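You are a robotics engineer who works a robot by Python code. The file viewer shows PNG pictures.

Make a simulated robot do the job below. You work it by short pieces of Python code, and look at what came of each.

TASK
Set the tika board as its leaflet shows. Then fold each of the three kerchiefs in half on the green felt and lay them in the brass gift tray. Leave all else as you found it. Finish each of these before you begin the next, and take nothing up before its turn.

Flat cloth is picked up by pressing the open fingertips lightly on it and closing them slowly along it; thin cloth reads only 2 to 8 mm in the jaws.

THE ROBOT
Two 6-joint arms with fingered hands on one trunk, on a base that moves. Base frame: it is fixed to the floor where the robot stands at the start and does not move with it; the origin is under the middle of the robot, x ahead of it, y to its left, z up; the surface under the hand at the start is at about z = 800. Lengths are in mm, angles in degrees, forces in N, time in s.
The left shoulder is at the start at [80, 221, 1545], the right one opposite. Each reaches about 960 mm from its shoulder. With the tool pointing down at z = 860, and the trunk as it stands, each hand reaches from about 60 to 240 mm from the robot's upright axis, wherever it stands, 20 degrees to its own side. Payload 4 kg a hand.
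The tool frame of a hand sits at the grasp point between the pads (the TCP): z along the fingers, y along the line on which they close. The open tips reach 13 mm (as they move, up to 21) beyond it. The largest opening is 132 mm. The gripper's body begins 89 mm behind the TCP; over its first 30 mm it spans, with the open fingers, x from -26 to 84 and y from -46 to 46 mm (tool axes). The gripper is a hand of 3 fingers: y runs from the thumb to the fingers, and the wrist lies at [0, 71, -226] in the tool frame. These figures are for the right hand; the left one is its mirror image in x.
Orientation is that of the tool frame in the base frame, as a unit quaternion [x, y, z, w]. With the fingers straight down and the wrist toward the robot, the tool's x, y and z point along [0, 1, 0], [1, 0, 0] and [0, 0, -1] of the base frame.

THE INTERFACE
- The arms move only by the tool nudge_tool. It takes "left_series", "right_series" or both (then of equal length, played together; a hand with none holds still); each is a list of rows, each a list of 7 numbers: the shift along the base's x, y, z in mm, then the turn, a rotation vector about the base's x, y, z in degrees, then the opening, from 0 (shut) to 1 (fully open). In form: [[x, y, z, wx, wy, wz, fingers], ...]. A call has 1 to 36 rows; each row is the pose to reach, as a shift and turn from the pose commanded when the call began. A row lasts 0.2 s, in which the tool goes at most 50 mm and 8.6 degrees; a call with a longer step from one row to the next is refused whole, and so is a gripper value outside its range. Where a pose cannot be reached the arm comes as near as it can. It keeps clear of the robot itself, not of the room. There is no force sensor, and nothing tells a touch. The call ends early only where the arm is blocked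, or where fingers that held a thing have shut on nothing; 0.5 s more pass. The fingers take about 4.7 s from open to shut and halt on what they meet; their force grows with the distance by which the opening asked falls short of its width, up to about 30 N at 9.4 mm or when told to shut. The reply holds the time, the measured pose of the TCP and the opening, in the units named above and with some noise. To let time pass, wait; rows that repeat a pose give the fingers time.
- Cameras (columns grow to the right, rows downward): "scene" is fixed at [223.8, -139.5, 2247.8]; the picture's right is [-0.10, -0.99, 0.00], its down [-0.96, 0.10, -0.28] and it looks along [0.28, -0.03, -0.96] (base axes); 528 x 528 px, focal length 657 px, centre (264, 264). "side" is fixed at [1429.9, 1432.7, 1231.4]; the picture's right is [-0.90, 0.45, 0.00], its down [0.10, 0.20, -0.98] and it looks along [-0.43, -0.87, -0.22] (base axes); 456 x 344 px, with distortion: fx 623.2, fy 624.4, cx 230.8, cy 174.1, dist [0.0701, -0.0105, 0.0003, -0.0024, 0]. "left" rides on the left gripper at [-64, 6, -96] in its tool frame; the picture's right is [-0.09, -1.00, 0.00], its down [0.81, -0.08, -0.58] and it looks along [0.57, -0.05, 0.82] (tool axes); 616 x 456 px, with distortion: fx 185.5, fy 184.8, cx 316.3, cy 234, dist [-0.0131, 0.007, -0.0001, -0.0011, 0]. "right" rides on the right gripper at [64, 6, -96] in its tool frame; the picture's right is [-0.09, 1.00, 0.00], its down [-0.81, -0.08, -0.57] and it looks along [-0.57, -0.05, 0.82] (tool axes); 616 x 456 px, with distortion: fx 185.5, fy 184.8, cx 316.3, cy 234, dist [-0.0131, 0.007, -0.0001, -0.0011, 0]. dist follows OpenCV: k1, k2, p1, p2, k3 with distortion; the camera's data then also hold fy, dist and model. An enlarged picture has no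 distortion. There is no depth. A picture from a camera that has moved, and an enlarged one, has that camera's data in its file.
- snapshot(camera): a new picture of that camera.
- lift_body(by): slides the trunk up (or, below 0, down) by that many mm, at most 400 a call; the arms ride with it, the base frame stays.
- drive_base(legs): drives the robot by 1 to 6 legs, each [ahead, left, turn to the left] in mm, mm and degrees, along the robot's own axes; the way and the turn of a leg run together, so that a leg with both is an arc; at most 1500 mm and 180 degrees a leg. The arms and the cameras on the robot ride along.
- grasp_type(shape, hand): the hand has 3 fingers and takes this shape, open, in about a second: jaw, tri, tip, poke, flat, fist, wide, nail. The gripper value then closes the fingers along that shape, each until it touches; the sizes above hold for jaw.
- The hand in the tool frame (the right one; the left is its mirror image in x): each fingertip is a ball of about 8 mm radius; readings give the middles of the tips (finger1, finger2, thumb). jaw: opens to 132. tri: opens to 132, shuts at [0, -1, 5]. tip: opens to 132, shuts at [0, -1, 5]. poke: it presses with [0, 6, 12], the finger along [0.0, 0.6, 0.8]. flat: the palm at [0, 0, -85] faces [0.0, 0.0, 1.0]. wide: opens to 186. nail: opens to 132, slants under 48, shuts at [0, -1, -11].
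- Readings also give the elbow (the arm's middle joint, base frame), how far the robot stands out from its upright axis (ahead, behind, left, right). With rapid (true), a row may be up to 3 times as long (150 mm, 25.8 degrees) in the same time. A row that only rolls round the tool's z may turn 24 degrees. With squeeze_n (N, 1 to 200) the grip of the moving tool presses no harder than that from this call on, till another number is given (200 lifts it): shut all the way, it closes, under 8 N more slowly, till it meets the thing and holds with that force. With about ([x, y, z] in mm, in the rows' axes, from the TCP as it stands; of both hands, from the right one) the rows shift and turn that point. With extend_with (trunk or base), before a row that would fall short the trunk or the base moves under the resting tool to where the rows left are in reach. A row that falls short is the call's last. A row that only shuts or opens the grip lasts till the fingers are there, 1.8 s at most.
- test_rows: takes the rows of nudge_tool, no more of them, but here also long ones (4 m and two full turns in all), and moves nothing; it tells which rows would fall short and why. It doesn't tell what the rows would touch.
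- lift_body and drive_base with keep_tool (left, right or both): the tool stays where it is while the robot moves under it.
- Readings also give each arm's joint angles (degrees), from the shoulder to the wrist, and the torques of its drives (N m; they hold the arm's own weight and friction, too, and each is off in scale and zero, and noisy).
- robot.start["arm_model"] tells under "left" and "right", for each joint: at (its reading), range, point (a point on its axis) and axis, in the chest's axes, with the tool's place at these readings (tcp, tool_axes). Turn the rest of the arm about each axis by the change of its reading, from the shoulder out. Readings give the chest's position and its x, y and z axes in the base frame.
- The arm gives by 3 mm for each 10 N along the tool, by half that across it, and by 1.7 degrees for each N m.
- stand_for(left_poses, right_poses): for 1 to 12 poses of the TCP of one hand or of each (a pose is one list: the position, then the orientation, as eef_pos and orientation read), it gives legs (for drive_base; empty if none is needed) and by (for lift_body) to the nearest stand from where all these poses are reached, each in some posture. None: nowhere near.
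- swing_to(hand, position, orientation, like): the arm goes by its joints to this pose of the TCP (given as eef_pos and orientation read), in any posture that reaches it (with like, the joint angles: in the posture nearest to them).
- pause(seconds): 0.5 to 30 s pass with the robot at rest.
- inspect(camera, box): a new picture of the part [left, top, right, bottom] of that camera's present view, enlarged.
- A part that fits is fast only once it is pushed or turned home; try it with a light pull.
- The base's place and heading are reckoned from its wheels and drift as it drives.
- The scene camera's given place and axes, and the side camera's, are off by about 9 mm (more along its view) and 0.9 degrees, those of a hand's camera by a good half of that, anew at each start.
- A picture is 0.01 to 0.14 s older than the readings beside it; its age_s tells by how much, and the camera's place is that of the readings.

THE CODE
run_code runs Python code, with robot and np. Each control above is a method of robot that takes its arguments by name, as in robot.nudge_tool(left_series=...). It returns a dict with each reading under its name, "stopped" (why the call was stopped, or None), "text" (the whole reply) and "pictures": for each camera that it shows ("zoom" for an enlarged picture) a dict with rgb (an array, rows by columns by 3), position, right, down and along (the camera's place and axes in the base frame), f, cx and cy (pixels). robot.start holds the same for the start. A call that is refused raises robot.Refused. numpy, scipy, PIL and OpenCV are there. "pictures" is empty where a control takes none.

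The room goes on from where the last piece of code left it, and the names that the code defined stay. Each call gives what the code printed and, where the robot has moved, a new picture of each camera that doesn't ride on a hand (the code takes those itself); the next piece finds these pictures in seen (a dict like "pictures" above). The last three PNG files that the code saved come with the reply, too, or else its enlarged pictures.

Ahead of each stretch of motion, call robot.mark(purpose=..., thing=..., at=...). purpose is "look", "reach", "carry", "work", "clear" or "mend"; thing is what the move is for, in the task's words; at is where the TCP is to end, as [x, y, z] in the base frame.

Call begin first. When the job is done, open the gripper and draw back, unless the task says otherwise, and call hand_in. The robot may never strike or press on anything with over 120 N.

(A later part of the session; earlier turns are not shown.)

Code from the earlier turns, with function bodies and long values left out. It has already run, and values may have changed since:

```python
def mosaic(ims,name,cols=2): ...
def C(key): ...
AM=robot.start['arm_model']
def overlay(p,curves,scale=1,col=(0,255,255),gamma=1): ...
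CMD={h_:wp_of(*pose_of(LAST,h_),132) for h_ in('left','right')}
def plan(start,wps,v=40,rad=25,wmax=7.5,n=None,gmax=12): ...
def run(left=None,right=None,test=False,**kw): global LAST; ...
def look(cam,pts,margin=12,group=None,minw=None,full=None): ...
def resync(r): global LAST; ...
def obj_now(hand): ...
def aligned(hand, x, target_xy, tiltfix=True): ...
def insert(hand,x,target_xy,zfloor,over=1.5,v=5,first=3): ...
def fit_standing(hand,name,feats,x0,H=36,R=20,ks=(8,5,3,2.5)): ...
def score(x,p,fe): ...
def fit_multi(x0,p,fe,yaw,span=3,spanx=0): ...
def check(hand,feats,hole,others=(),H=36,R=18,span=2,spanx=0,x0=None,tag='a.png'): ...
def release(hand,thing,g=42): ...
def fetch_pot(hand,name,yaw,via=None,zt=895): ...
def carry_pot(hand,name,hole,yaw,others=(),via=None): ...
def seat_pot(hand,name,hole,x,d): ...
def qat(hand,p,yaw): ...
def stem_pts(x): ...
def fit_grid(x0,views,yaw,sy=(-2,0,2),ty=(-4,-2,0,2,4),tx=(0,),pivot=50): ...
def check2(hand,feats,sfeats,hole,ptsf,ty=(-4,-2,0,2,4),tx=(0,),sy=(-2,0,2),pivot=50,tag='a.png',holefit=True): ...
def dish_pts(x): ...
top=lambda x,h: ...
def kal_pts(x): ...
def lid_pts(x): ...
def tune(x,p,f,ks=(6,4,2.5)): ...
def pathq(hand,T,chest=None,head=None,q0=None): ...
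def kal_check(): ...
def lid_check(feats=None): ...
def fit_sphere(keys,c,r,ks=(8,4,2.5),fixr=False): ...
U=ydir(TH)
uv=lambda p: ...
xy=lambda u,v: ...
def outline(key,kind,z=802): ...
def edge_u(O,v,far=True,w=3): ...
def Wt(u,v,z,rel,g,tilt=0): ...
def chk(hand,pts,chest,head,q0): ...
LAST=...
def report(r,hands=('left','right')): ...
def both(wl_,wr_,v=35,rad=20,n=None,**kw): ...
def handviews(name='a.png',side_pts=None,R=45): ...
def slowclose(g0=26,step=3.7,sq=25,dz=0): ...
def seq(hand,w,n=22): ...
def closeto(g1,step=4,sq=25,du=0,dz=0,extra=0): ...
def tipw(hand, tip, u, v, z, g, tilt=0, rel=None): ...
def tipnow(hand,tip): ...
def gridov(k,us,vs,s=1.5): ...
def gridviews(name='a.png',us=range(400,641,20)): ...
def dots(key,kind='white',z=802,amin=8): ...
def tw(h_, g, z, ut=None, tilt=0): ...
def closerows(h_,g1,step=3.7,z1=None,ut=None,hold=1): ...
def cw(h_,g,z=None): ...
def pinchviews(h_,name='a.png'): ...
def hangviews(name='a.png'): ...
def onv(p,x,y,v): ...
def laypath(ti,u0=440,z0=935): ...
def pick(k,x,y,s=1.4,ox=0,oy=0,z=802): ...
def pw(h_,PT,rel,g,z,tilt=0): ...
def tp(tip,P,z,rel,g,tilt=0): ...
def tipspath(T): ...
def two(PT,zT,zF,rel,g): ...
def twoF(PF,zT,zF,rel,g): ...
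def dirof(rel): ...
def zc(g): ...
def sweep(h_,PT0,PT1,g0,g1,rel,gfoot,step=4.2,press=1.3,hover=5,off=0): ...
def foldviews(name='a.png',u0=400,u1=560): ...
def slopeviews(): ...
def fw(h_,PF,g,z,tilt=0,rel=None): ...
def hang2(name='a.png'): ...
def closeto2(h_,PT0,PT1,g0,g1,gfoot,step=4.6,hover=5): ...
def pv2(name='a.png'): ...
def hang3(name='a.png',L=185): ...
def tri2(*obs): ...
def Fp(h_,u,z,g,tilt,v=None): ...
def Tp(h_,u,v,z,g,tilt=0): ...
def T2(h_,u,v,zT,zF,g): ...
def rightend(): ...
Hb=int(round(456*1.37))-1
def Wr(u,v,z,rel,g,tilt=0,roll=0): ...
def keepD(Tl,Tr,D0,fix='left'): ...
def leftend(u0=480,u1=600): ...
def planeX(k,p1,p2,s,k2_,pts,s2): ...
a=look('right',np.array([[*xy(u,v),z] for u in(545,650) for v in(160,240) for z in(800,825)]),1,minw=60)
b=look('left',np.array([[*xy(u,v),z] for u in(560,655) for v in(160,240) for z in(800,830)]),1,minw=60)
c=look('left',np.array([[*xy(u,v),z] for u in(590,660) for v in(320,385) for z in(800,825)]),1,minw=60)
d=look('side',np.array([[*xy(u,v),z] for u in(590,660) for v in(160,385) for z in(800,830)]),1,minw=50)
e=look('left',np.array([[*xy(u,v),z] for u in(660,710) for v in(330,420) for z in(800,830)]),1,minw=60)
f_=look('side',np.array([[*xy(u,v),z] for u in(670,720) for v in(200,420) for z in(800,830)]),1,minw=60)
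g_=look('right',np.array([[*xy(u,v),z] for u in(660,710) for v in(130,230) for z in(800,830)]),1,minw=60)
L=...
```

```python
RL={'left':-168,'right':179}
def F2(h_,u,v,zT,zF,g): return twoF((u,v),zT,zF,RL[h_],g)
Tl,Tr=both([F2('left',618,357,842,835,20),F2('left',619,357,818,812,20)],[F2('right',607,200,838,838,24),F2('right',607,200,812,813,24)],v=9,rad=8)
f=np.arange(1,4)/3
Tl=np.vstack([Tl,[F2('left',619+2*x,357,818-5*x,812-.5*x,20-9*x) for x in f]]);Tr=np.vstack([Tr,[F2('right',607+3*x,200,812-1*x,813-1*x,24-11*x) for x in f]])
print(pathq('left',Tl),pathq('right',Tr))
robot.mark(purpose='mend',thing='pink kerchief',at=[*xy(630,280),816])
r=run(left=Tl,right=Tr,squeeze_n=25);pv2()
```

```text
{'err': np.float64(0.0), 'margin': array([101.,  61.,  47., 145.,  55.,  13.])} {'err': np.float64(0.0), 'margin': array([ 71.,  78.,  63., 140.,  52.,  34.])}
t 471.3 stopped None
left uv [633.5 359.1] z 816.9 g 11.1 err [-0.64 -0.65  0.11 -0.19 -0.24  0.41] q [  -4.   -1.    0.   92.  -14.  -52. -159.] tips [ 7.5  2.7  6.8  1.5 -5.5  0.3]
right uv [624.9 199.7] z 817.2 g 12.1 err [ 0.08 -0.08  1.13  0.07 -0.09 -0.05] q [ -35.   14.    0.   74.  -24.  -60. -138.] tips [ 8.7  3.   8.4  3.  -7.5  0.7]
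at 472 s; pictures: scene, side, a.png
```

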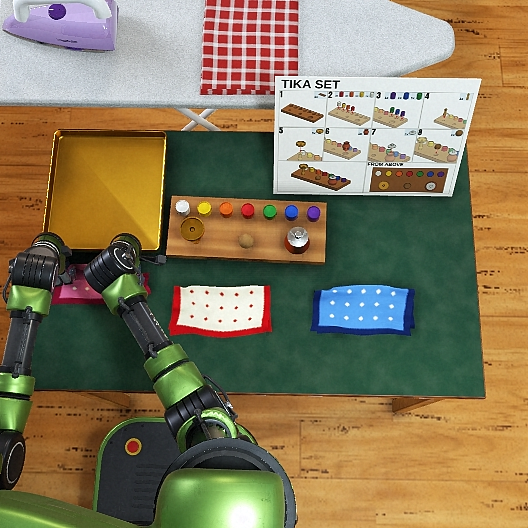

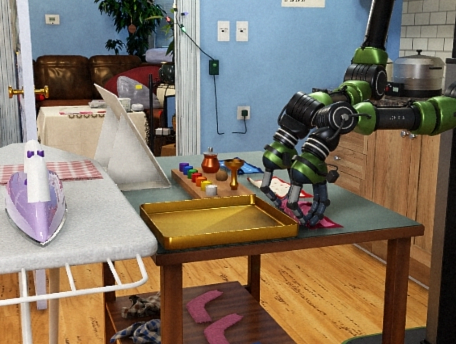

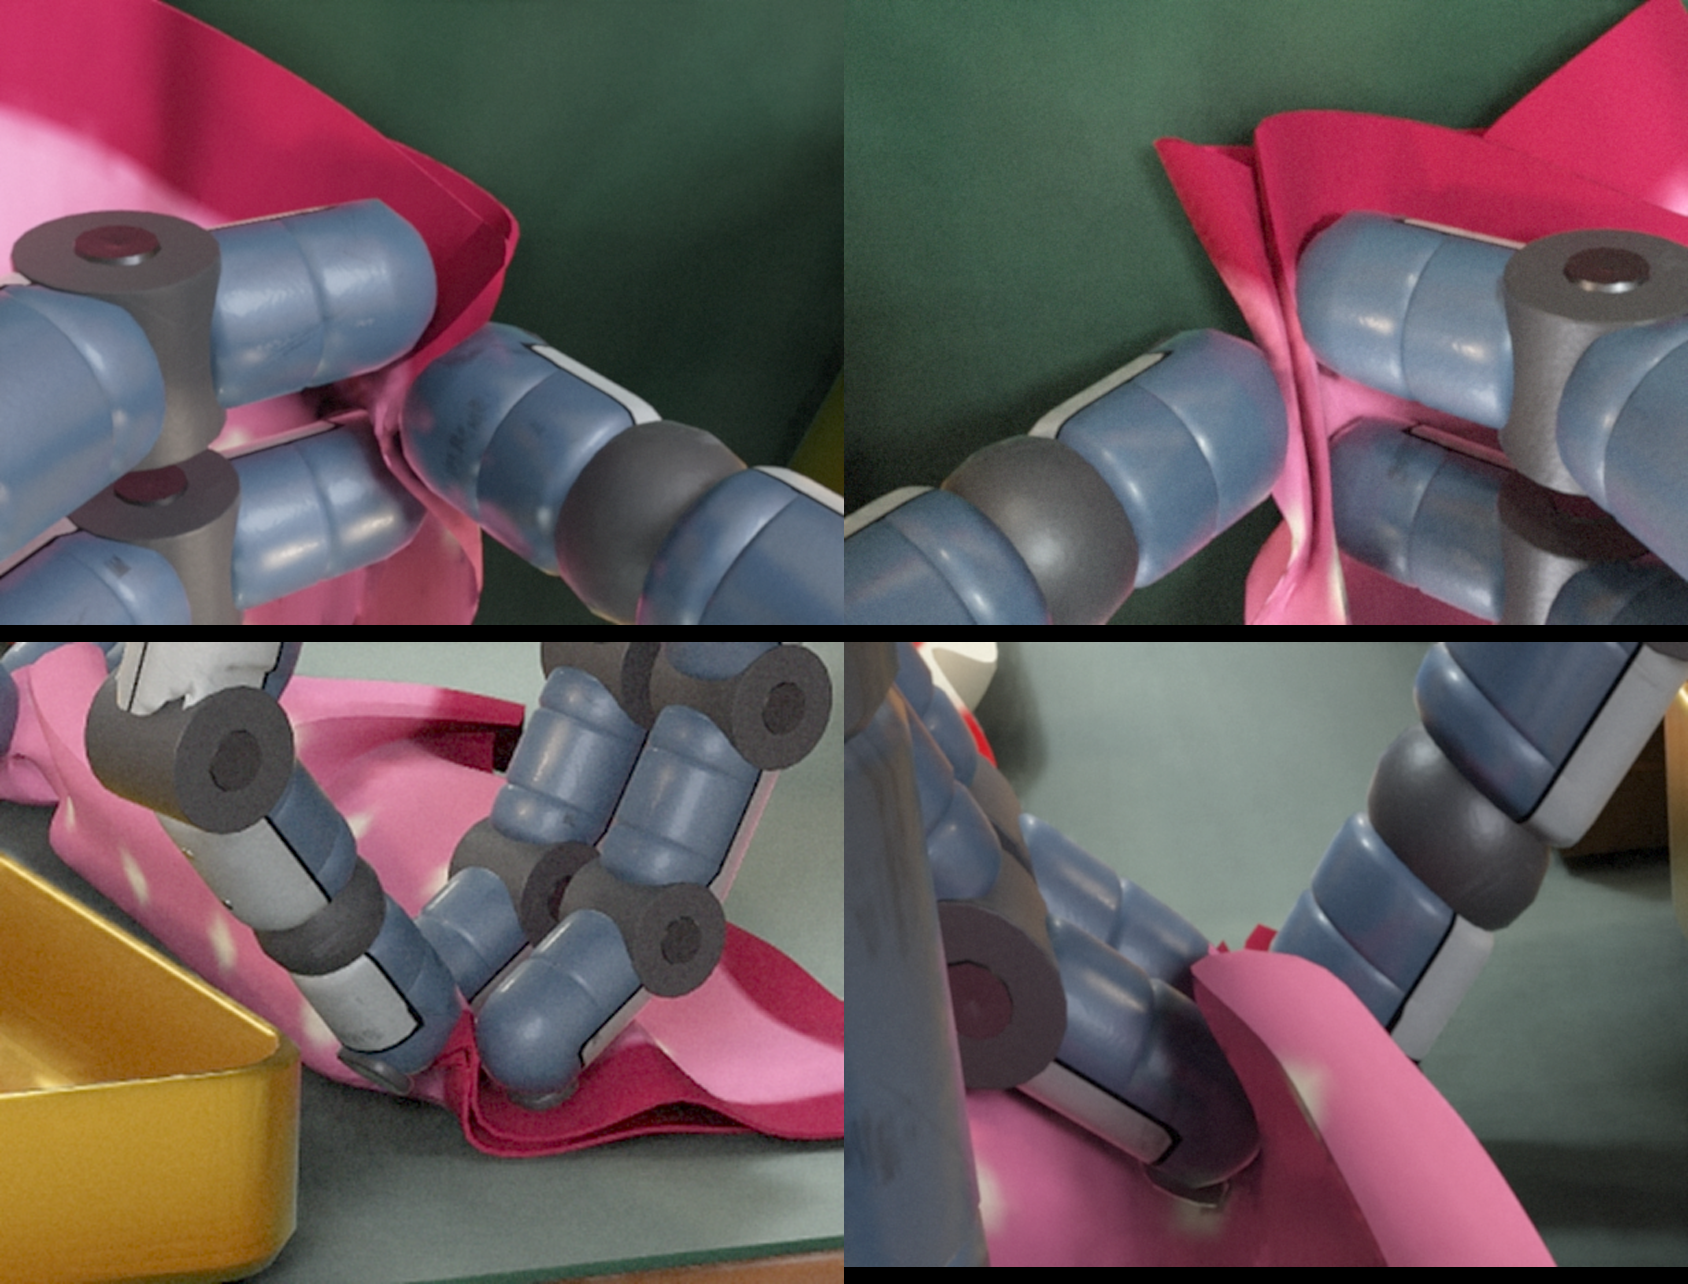

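```python
T={}
for h_ in CMD:
    rows=[]
    for i,g in enumerate([7,3,0,0]):
        w=CMD[h_].copy();w[6]=g;w[4:6]*=max(0,1-(i+1)/3);rows.append(w)
    T[h_]=np.array(rows)
r=run(left=T['left'],right=T['right'],squeeze_n=10)
Tl,Tr=both([Wt(622,361,850,RL['left'],0)],[Wt(618,196,850,RL['right'],0)],v=10)
r=run(left=Tl,right=Tr,squeeze_n=10);pv2()
```

```text
t 473.3 stopped None
left uv [635.1 359.5] z 818.3 g 0.0 err [ 0.96 -0.45  1.51 -0.19 -0.16 -0.01] q [  -4.    0.    0.   91.  -13.  -53. -159.] tips [ 5.7  6.8  4.9  6.3 -8.3  5.3]
right uv [624.5 199.6] z 817.0 g 7.8 err [-0.32 -0.08  0.93  0.16  0.02  0.32] q [ -36.   12.    0.   76.  -27.  -58. -135.] tips [ 8.2  4.1  8.2  4.4 -9.   1.9]
t 475.1 stopped None
left uv [622.  360.8] z 849.5 g 0.0 err [ 0.03 -0.17 -0.5  -0.19 -0.08  0.08] q [  -4.   -2.    0.   99.  -12.  -58. -161.] tips [ 6.1  5.4  4.9  6.3 -8.3  5.3]
right uv [617.5 196.2] z 850.7 g 7.5 err [-0.45  0.24  0.7  -0.    0.02  0.32] q [ -36.   11.    0.   84.  -25.  -63. -138.] tips [ 8.2  4.1  8.2  4.4 -9.   1.9]
at 475 s; pictures: scene, side, a.png
```

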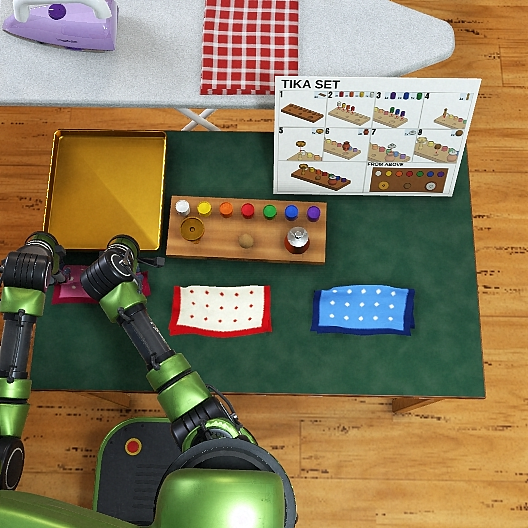

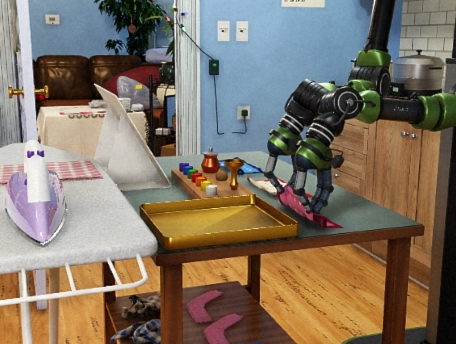

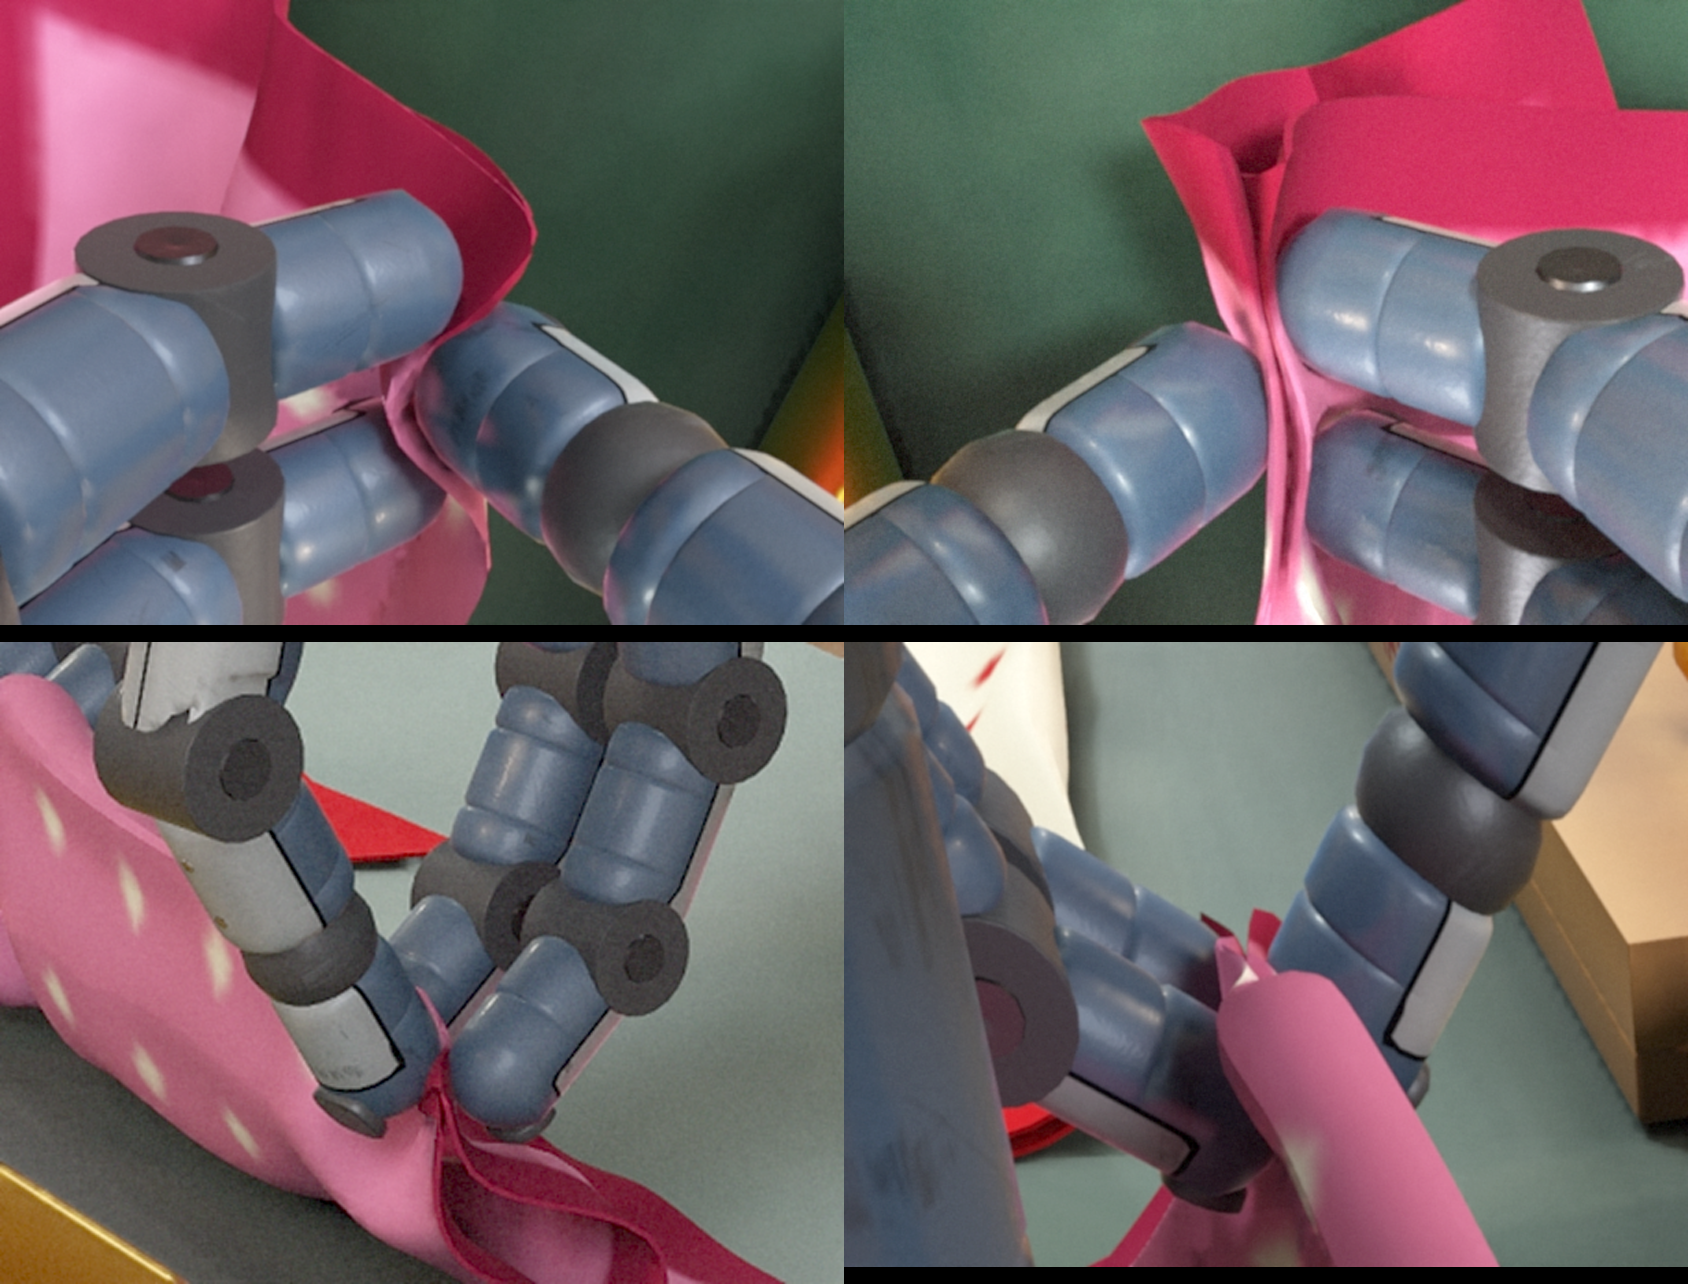

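```python
Tl,Tr=both([Wt(570,364,920,RL['left'],0),Wt(485,365,945,RL['left'],0)],[Wt(570,193,920,RL['right'],0),Wt(485,192,945,RL['right'],0)],v=17,rad=40)
r=run(left=Tl,right=Tr,squeeze_n=10);ks=hang3(L=140)
```

```text
t 478.3 stopped None
left uv [485.1 363.9] z 945.4 g 0.0 err [-0.07 -1.12  0.4  -0.36 -0.25  0.07] q [  -6.  -21.    0.  132.  -12.  -72. -162.] tips [ 6.1  5.4  4.9  6.3 -7.   4.7]
right uv [484.1 192.8] z 946.0 g 7.0 err [-0.79  0.9   1.    0.16  0.02  0.32] q [ -49.   -3.    0.  116.  -29.  -85. -136.] tips [ 8.2  4.1  8.2  4.4 -9.   1.9]
at 478 s; pictures: scene, side, a.png
```

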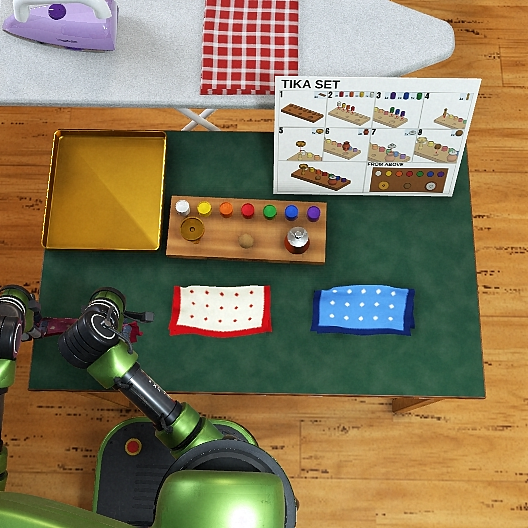

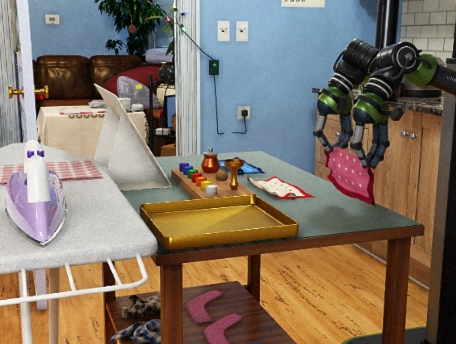

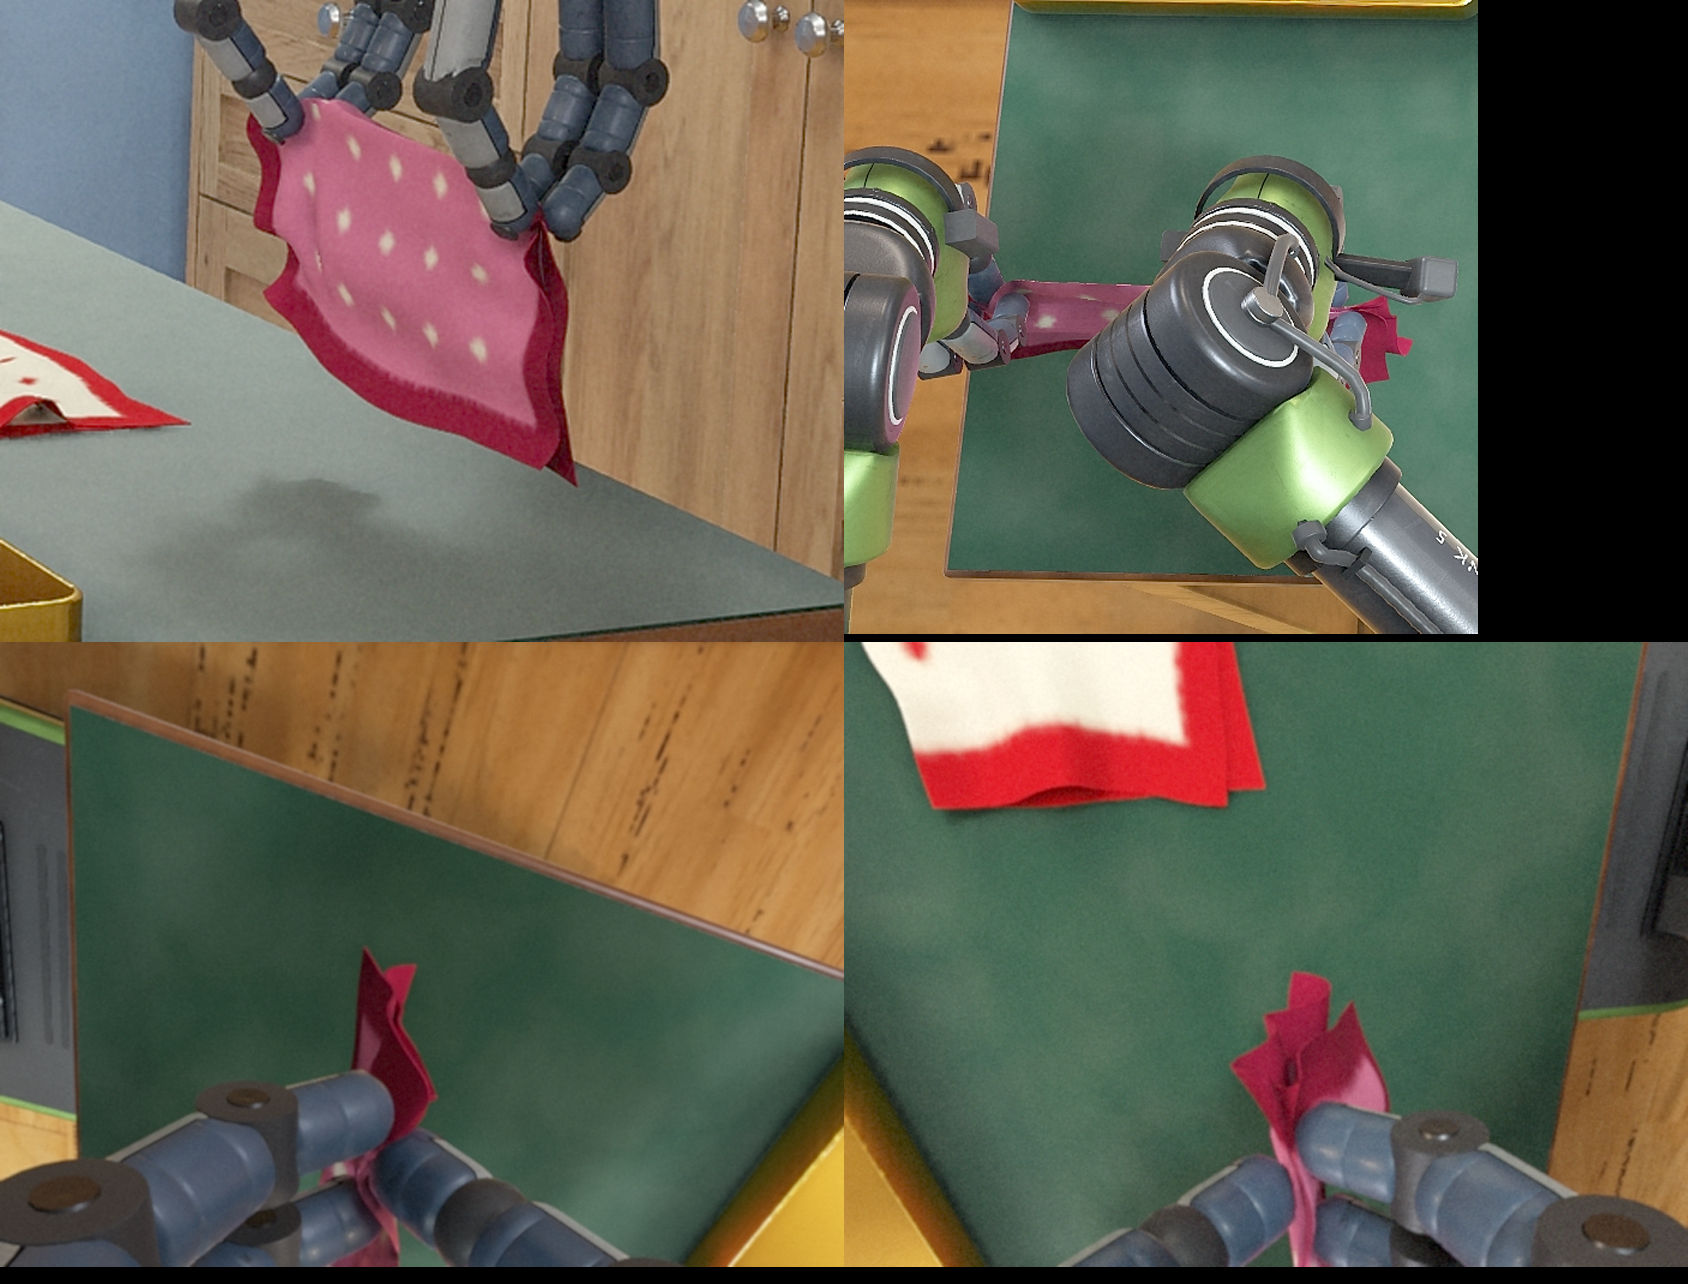

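```python
Tl,Tr=both([Wt(488,364,921,RL['left'],0),Wt(535,364,902,RL['left'],0),Wt(612,364,821,RL['left'],0)],
           [Wt(484,194,903,RL['right'],0),Wt(529,194,884,RL['right'],0),Wt(600,193,821,RL['right'],0)],v=12,rad=25)
Tl,Tr=keepD(Tl,Tr,171.5,'left')
robot.mark(purpose='carry',thing='pink kerchief',at=[*xy(606,278),821])
r=run(left=Tl,right=Tr,squeeze_n=10)
T={}
for h_,K in(('left',.75),('right',1.)):
    w=CMD[h_].copy();rows=[]
    for g,du,dz in[(6,3,0),(12,7,0),(18,11,0),(23,15,2),(24,17,10),(24,15,22),(24,12,32),(24,10,36)]:
        c=w.copy();c[6]=g;c[:2]+=U*du*K;c[2]+=dz;rows.append(c)
    T[h_]=np.array(rows)
robot.mark(purpose='clear',thing='pink kerchief',at=[*xy(615,278),857])
r=run(left=T['left'],right=T['right'],squeeze_n=10)
kl,kr,k,k2=gridviews('a.png',range(500,661,20))
```

```text
t 482.4 stopped None
left uv [611.5 363.2] z 821.7 g 0.0 err [-0.59 -0.71  0.7  -0.19 -0.17  0.15] q [  -4.   -4.    0.   96.  -12.  -54. -160.] tips [ 6.1  5.4  4.9  6.3 -7.   4.7]
right uv [598.8 193.9] z 822.5 g 7.0 err [-1.11  1.1   1.5  -0.    0.02  0.32] q [ -37.    8.    0.   82.  -27.  -60. -135.] tips [ 8.2  4.1  8.2  4.4 -9.   1.9]
t 484.5 stopped None
left uv [618.9 363.9] z 856.8 g 25.7 err [-0.64 -0.04 -0.2  -0.19 -0.08  0.08] q [  -4.   -3.    0.  100.  -12.  -60. -162.] tips [ 19.8   4.8  20.1   5.  -22.6   3.6]
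right uv [609.5 193. ] z 857.5 g 24.7 err [-0.44  0.17  0.5   0.16 -0.06  0.25] q [ -36.    9.    0.   87.  -25.  -65. -139.] tips [ 20.4   5.4  20.1   4.9 -21.2   4.2]
at 485 s; pictures: scene, side, a.png
```

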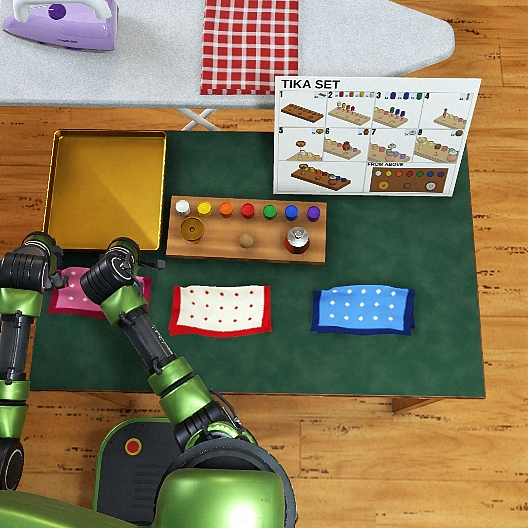

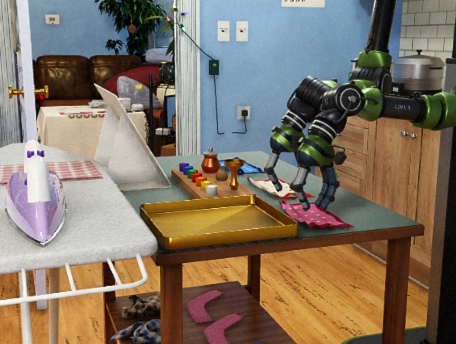

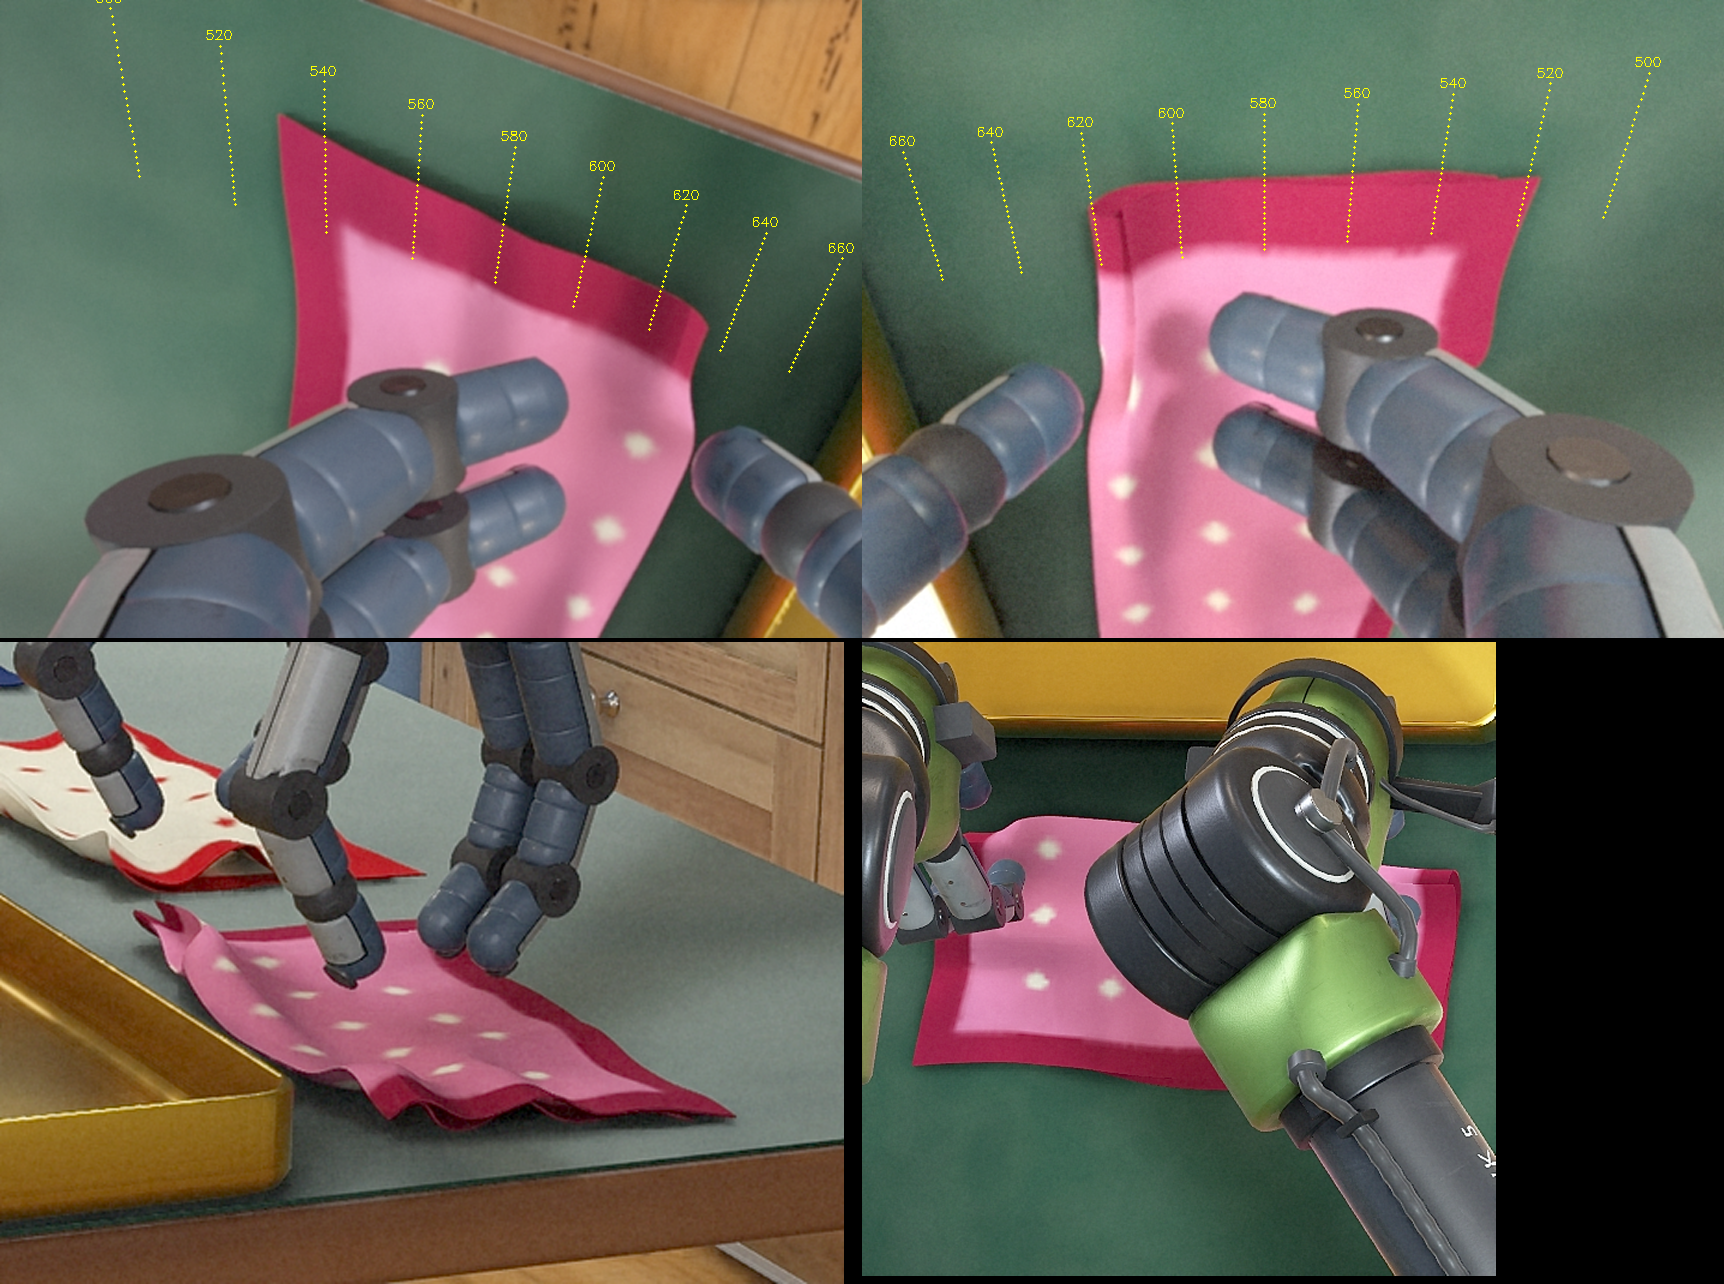

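```python
r=robot.pause(seconds=2);LAST=r if 'left_gripper_width' in r else LAST
print(LAST['chest position'],LAST['robot x, y, heading'])
ch=np.array(LAST['chest position'],float)
for dz in(0,-80,-140,-200):
  for tl in(0,10,20):
    out=[]
    for h_,v in(('left',366),('right',192)):
        best=None
        q=None
        for u in range(700,1000,10):
            T=[Wt(uu,v,822,RL[h_],0,tl) for uu in np.linspace(620,u,6)]
            p=pathq(h_,T,ch+[0,0,dz])
            if p['err']>.5 or p['margin'].min()<1: break
            best=(u,p['margin'].astype(int).tolist())
        out.append(best)
    print(dz,tl,out)
t=look('scene',np.array([[*xy(u,v),z] for u in(670,990) for v in(130,425) for z in(800,830)]),2)
L=[np.array([[*xy(u,v),830] for v in np.arange(140,425,6)]) for u in(680,975)]+[np.array([[*xy(u,v),830] for u in np.arange(680,976,6)]) for v in(150,420)]
t2=look('side',np.array([[*xy(u,v),z] for u in(670,990) for v in(130,425) for z in(800,830)]),2)
mosaic([overlay(C(t),L,1.7),overlay(C(t2),L,2.2)],'a.png')
```

```text
[122.1, 142.7, 1449.9] [116.4, 144.2, -7.1]
0 0 [(840, [103, 64, 25, 146, 61, 12]), (780, [72, 77, 25, 135, 57, 33])]
0 10 [(870, [103, 59, 22, 135, 73, 16]), (810, [69, 73, 20, 116, 63, 42])]
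0 20 [(890, [102, 54, 20, 99, 86, 24]), (830, [66, 69, 14, 83, 68, 56])]
-80 0 [(890, [103, 65, 22, 149, 48, 9]), (840, [72, 67, 10, 137, 45, 26])]
-80 10 [(920, [103, 59, 22, 143, 60, 11]), (860, [69, 72, 26, 129, 52, 31])]
-80 20 [(940, [102, 53, 25, 130, 74, 16]), (890, [66, 68, 11, 97, 59, 41])]
-140 0 [(920, [103, 64, 16, 150, 38, 7]), (860, [72, 69, 26, 142, 36, 22])]
-140 10 [(950, [103, 61, 20, 145, 50, 9]), (900, [69, 63, 10, 128, 44, 26])]
-140 20 [(970, [102, 54, 27, 139, 64, 12]), (920, [66, 69, 21, 116, 52, 32])]
-200 0 [(940, [103, 60, 17, 151, 28, 5]), (890, [72, 58, 14, 142, 27, 19])]
-200 10 [(970, [103, 64, 22, 149, 40, 7]), (920, [69, 63, 21, 135, 36, 21])]
-200 20 [(990, [102, 57, 19, 144, 54, 10]), (950, [66, 61, 13, 118, 44, 26])]
at 487 s; pictures: scene, side
```

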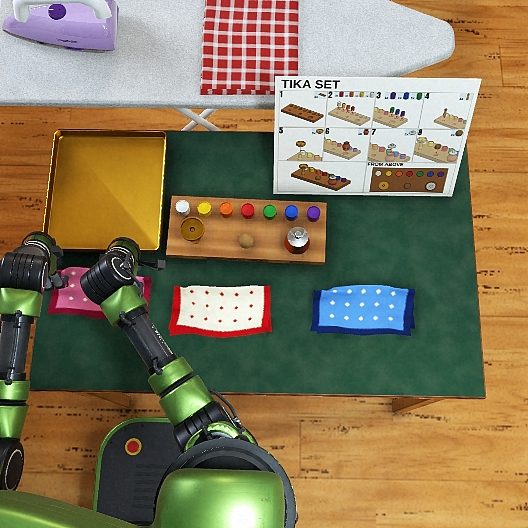

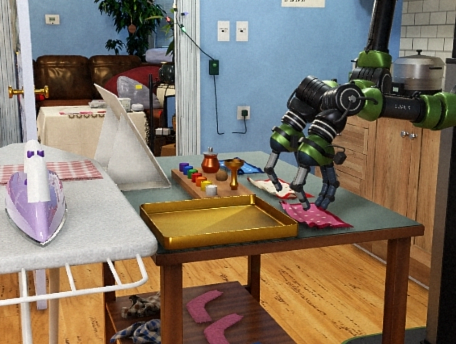

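View /tmp/a.png

```text
The path /tmp/a.png does not exist. Please provide a valid path.
```

```python
mosaic([overlay(C(t),L,1.6),overlay(C(t2),L,1.9)],'tray.png')
import os;print(os.getcwd())
print(LAST['left_elbow'] if 'left_elbow' in LAST else [k for k in LAST])
```

```text
/workdir/runs/start0
[247.0, 347.0, 1074.0]
at 487 s; pictures: tray.png
```

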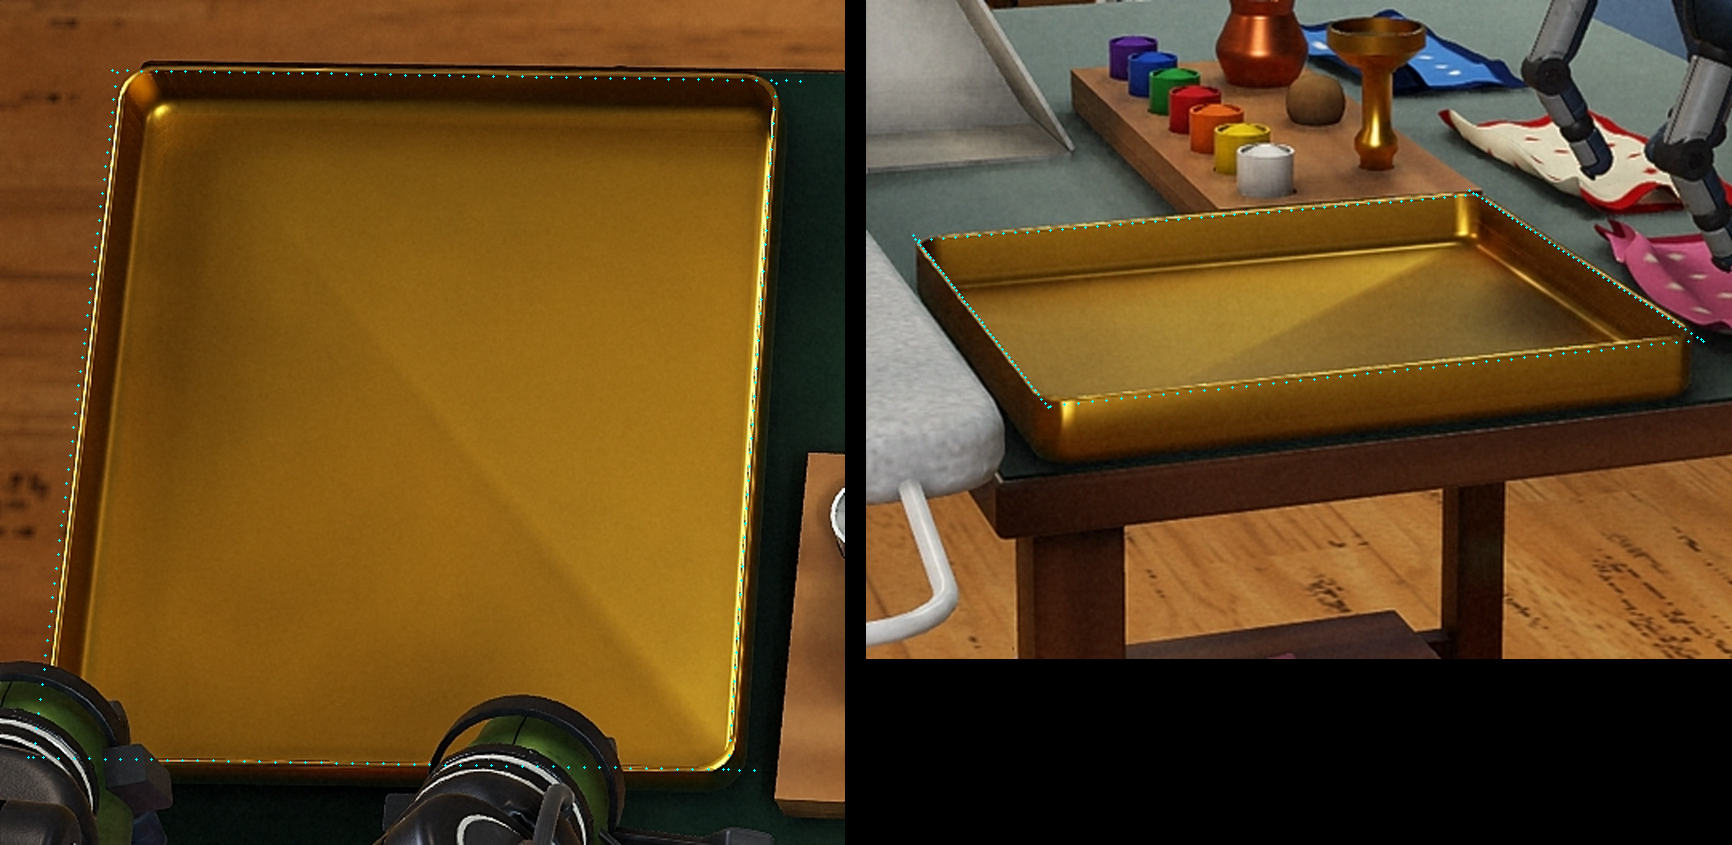

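```python
def traypath(h_,v,uF,u0,dzh=0,tl=10,rel=None):
    rel=RL[h_] if rel is None else rel
    return [Wt(u0,v,870,rel,0),Wt(u0+10,v,955+dzh,rel,0),Wt(uF-150,v,950+dzh,rel,0),Wt(uF-125,v,922+dzh,rel,0),Wt(uF-78,v,903+dzh,rel,0,tl/2),Wt(uF,v,824,rel,0,tl)]
for dz in(-140,-170,-200):
    for h_,v in(('left',366),('right',196)):
        for rel in((-168,-164) if h_=='left' else (179,)):
            T=plan(Wt(620,v,816,rel,0),traypath(h_,v,905,615,0,10,rel),v=30)
            print(dz,h_,rel,pathq(h_,T,ch+[0,0,dz]))
print(AM['left']['range'])
a=look('right',np.array([[*xy(u,v),z] for u in(580,640) for v in(165,240) for z in(800,830)]),1,minw=60)
b=look('left',np.array([[*xy(u,v),z] for u in(580,645) for v in(165,240) for z in(800,830)]),1,minw=60)
c=look('left',np.array([[*xy(u,v),z] for u in(590,660) for v in(320,395) for z in(800,825)]),1,minw=60)
d=look('side',np.array([[*xy(u,v),z] for u in(590,660) for v in(160,390) for z in(800,830)]),1,minw=50)
mosaic([overlay(C(a),[],1.37,gamma=1.2),overlay(C(b),[],1.37,gamma=.9)[::-1],overlay(C(c),[],1.37,gamma=1.2),overlay(C(d),[],1.85,gamma=.8)],'a.png')
```

```text
-140 left -168 {'err': np.float64(0.0), 'margin': array([103.,  67.,  23., 151.,  18.,   3.])}
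-140 left -164 {'err': np.float64(0.0), 'margin': array([103.,  67.,  23., 147.,  17.,   6.])}
-140 right 179 {'err': np.float64(11.7), 'margin': array([ 71.,  60.,   7., 127.,  19.,  16.])}
-170 left -168 {'err': np.float64(0.0), 'margin': array([103.,  69.,  21., 152.,  13.,   2.])}
-170 left -164 {'err': np.float64(0.0), 'margin': array([103.,  69.,  21., 148.,  13.,   5.])}
-170 right 179 {'err': np.float64(0.0), 'margin': array([ 71.,  67.,  24., 135.,  15.,  15.])}
-200 left -168 {'err': np.float64(0.0), 'margin': array([103.,  71.,  19., 152.,   8.,   1.])}
-200 left -164 {'err': np.float64(0.0), 'margin': array([103.,  71.,  20., 149.,   8.,   4.])}
-200 right 179 {'err': np.float64(0.0), 'margin': array([ 71.,  69.,  34., 139.,  11.,  14.])}
[[-107.0, 107.0], [-66.0, 124.0], [0.0, 0.0], [2.0, 147.0], [-164.0, 164.0], [-115.0, 115.0], [-172.0, 172.0]]
at 487 s; pictures: a.png
```

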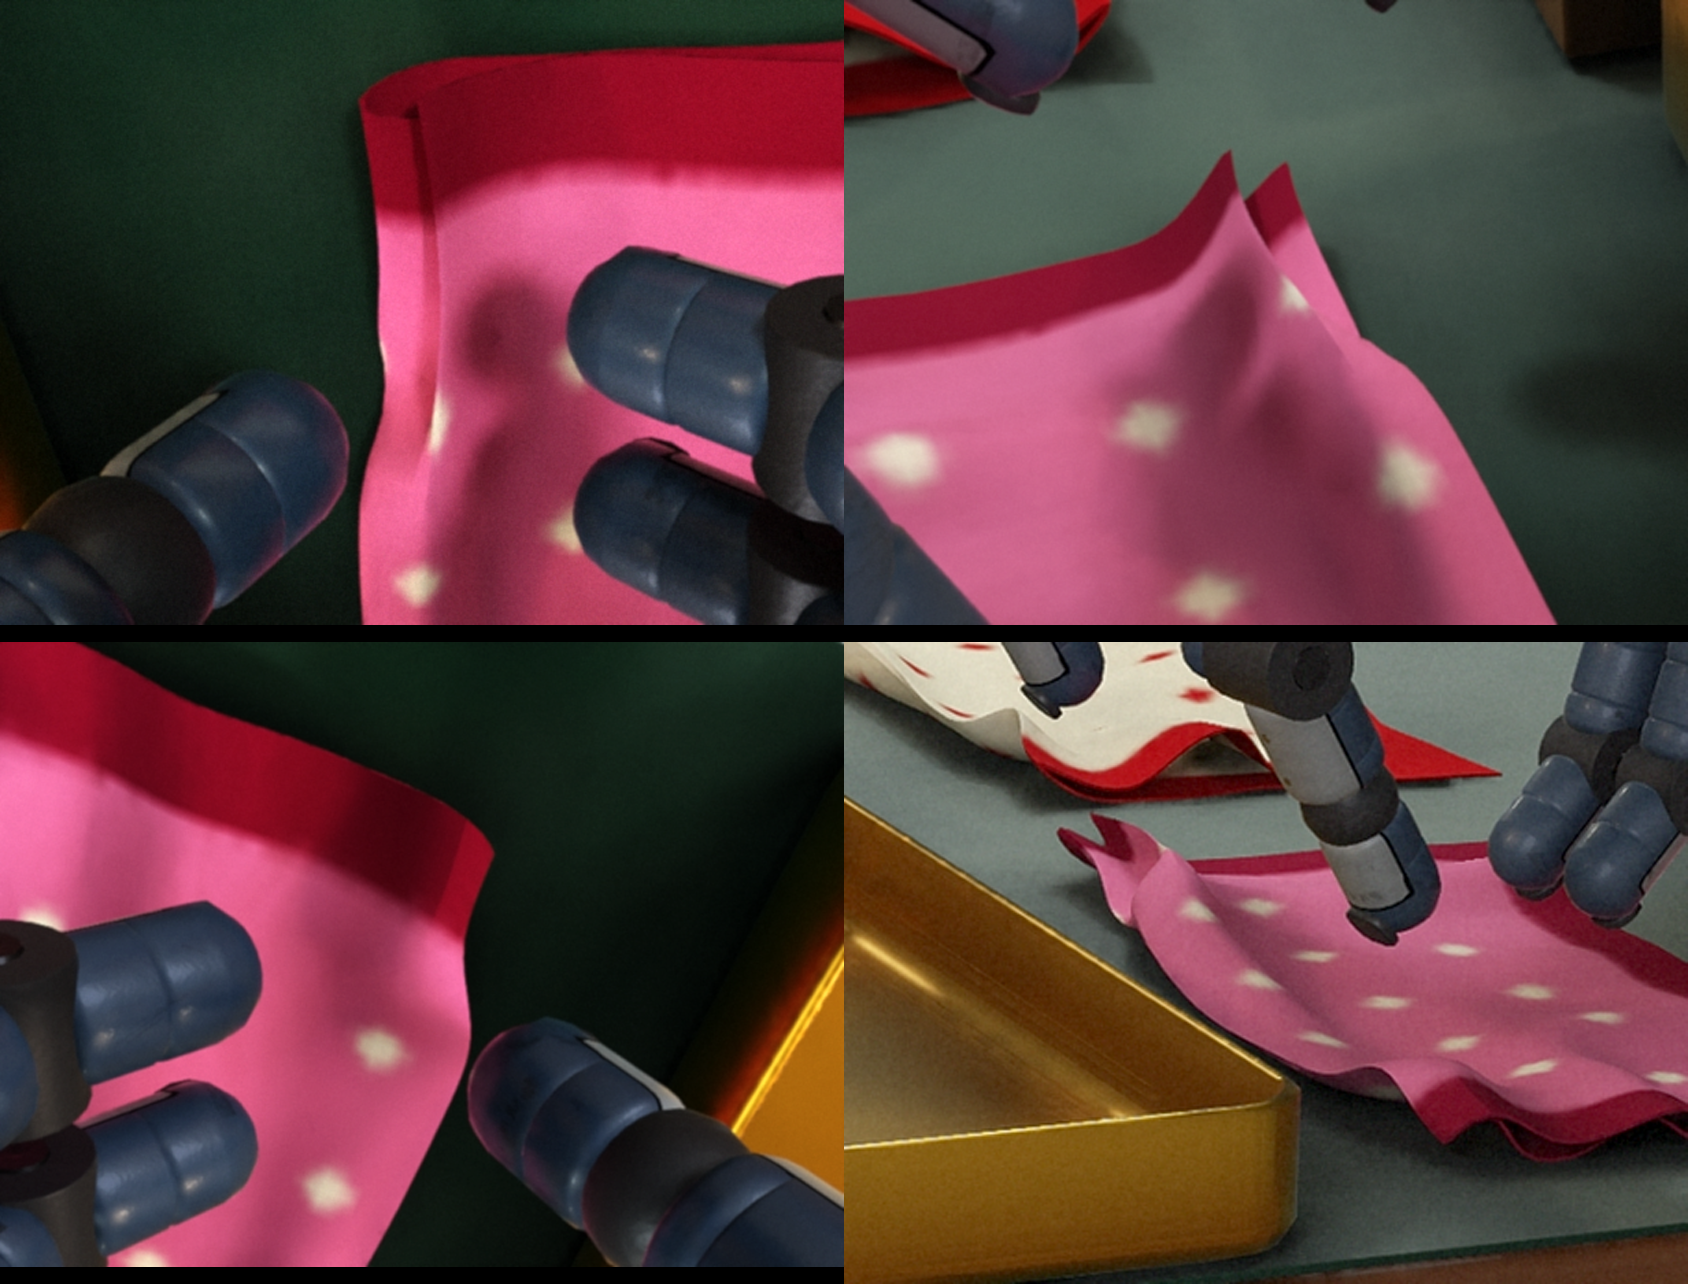

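```python
robot.mark(purpose='reach',thing='pink kerchief',at=[*xy(615,278),816])
r=robot.lift_body(by=-180,keep_tool='both');print(r['text'][:200],r['stopped']);old={h_:CMD[h_].copy() for h_ in CMD}
resync(r)
for h_ in CMD: print(h_,(CMD[h_]-old[h_]).round(1),r[h_+'_elbow'],r[h_+'_joint angles'])
print(r['chest position'])
```

```text
time_s: 489.8
left_eef_pos: [657.3, 289.1, 857.6]
left_orientation: [0.738, -0.675, 0.0, 0.001]
left_gripper_width: 25.7
left_shape: jaw
left_fingertips: [[-11.7, 19.8, 4.8], [11.6, 20.1, 5.0], [0.3,  None
left [-0.4 -0.1  0.6 -0.2  0.   0.   0. ] [299.0, 337.0, 901.0] [-3.6, 5.6, 0.0, 123.1, -10.1, -89.7, -167.5]
right [-0.6 -0.1  1.4  0.2  0.   0.   0. ] [293.0, -18.0, 920.0] [-36.5, 16.0, 0.0, 109.0, -22.6, -91.2, -150.5]
[122.2, 142.7, 1270.3]
at 490 s; pictures: scene, side
```

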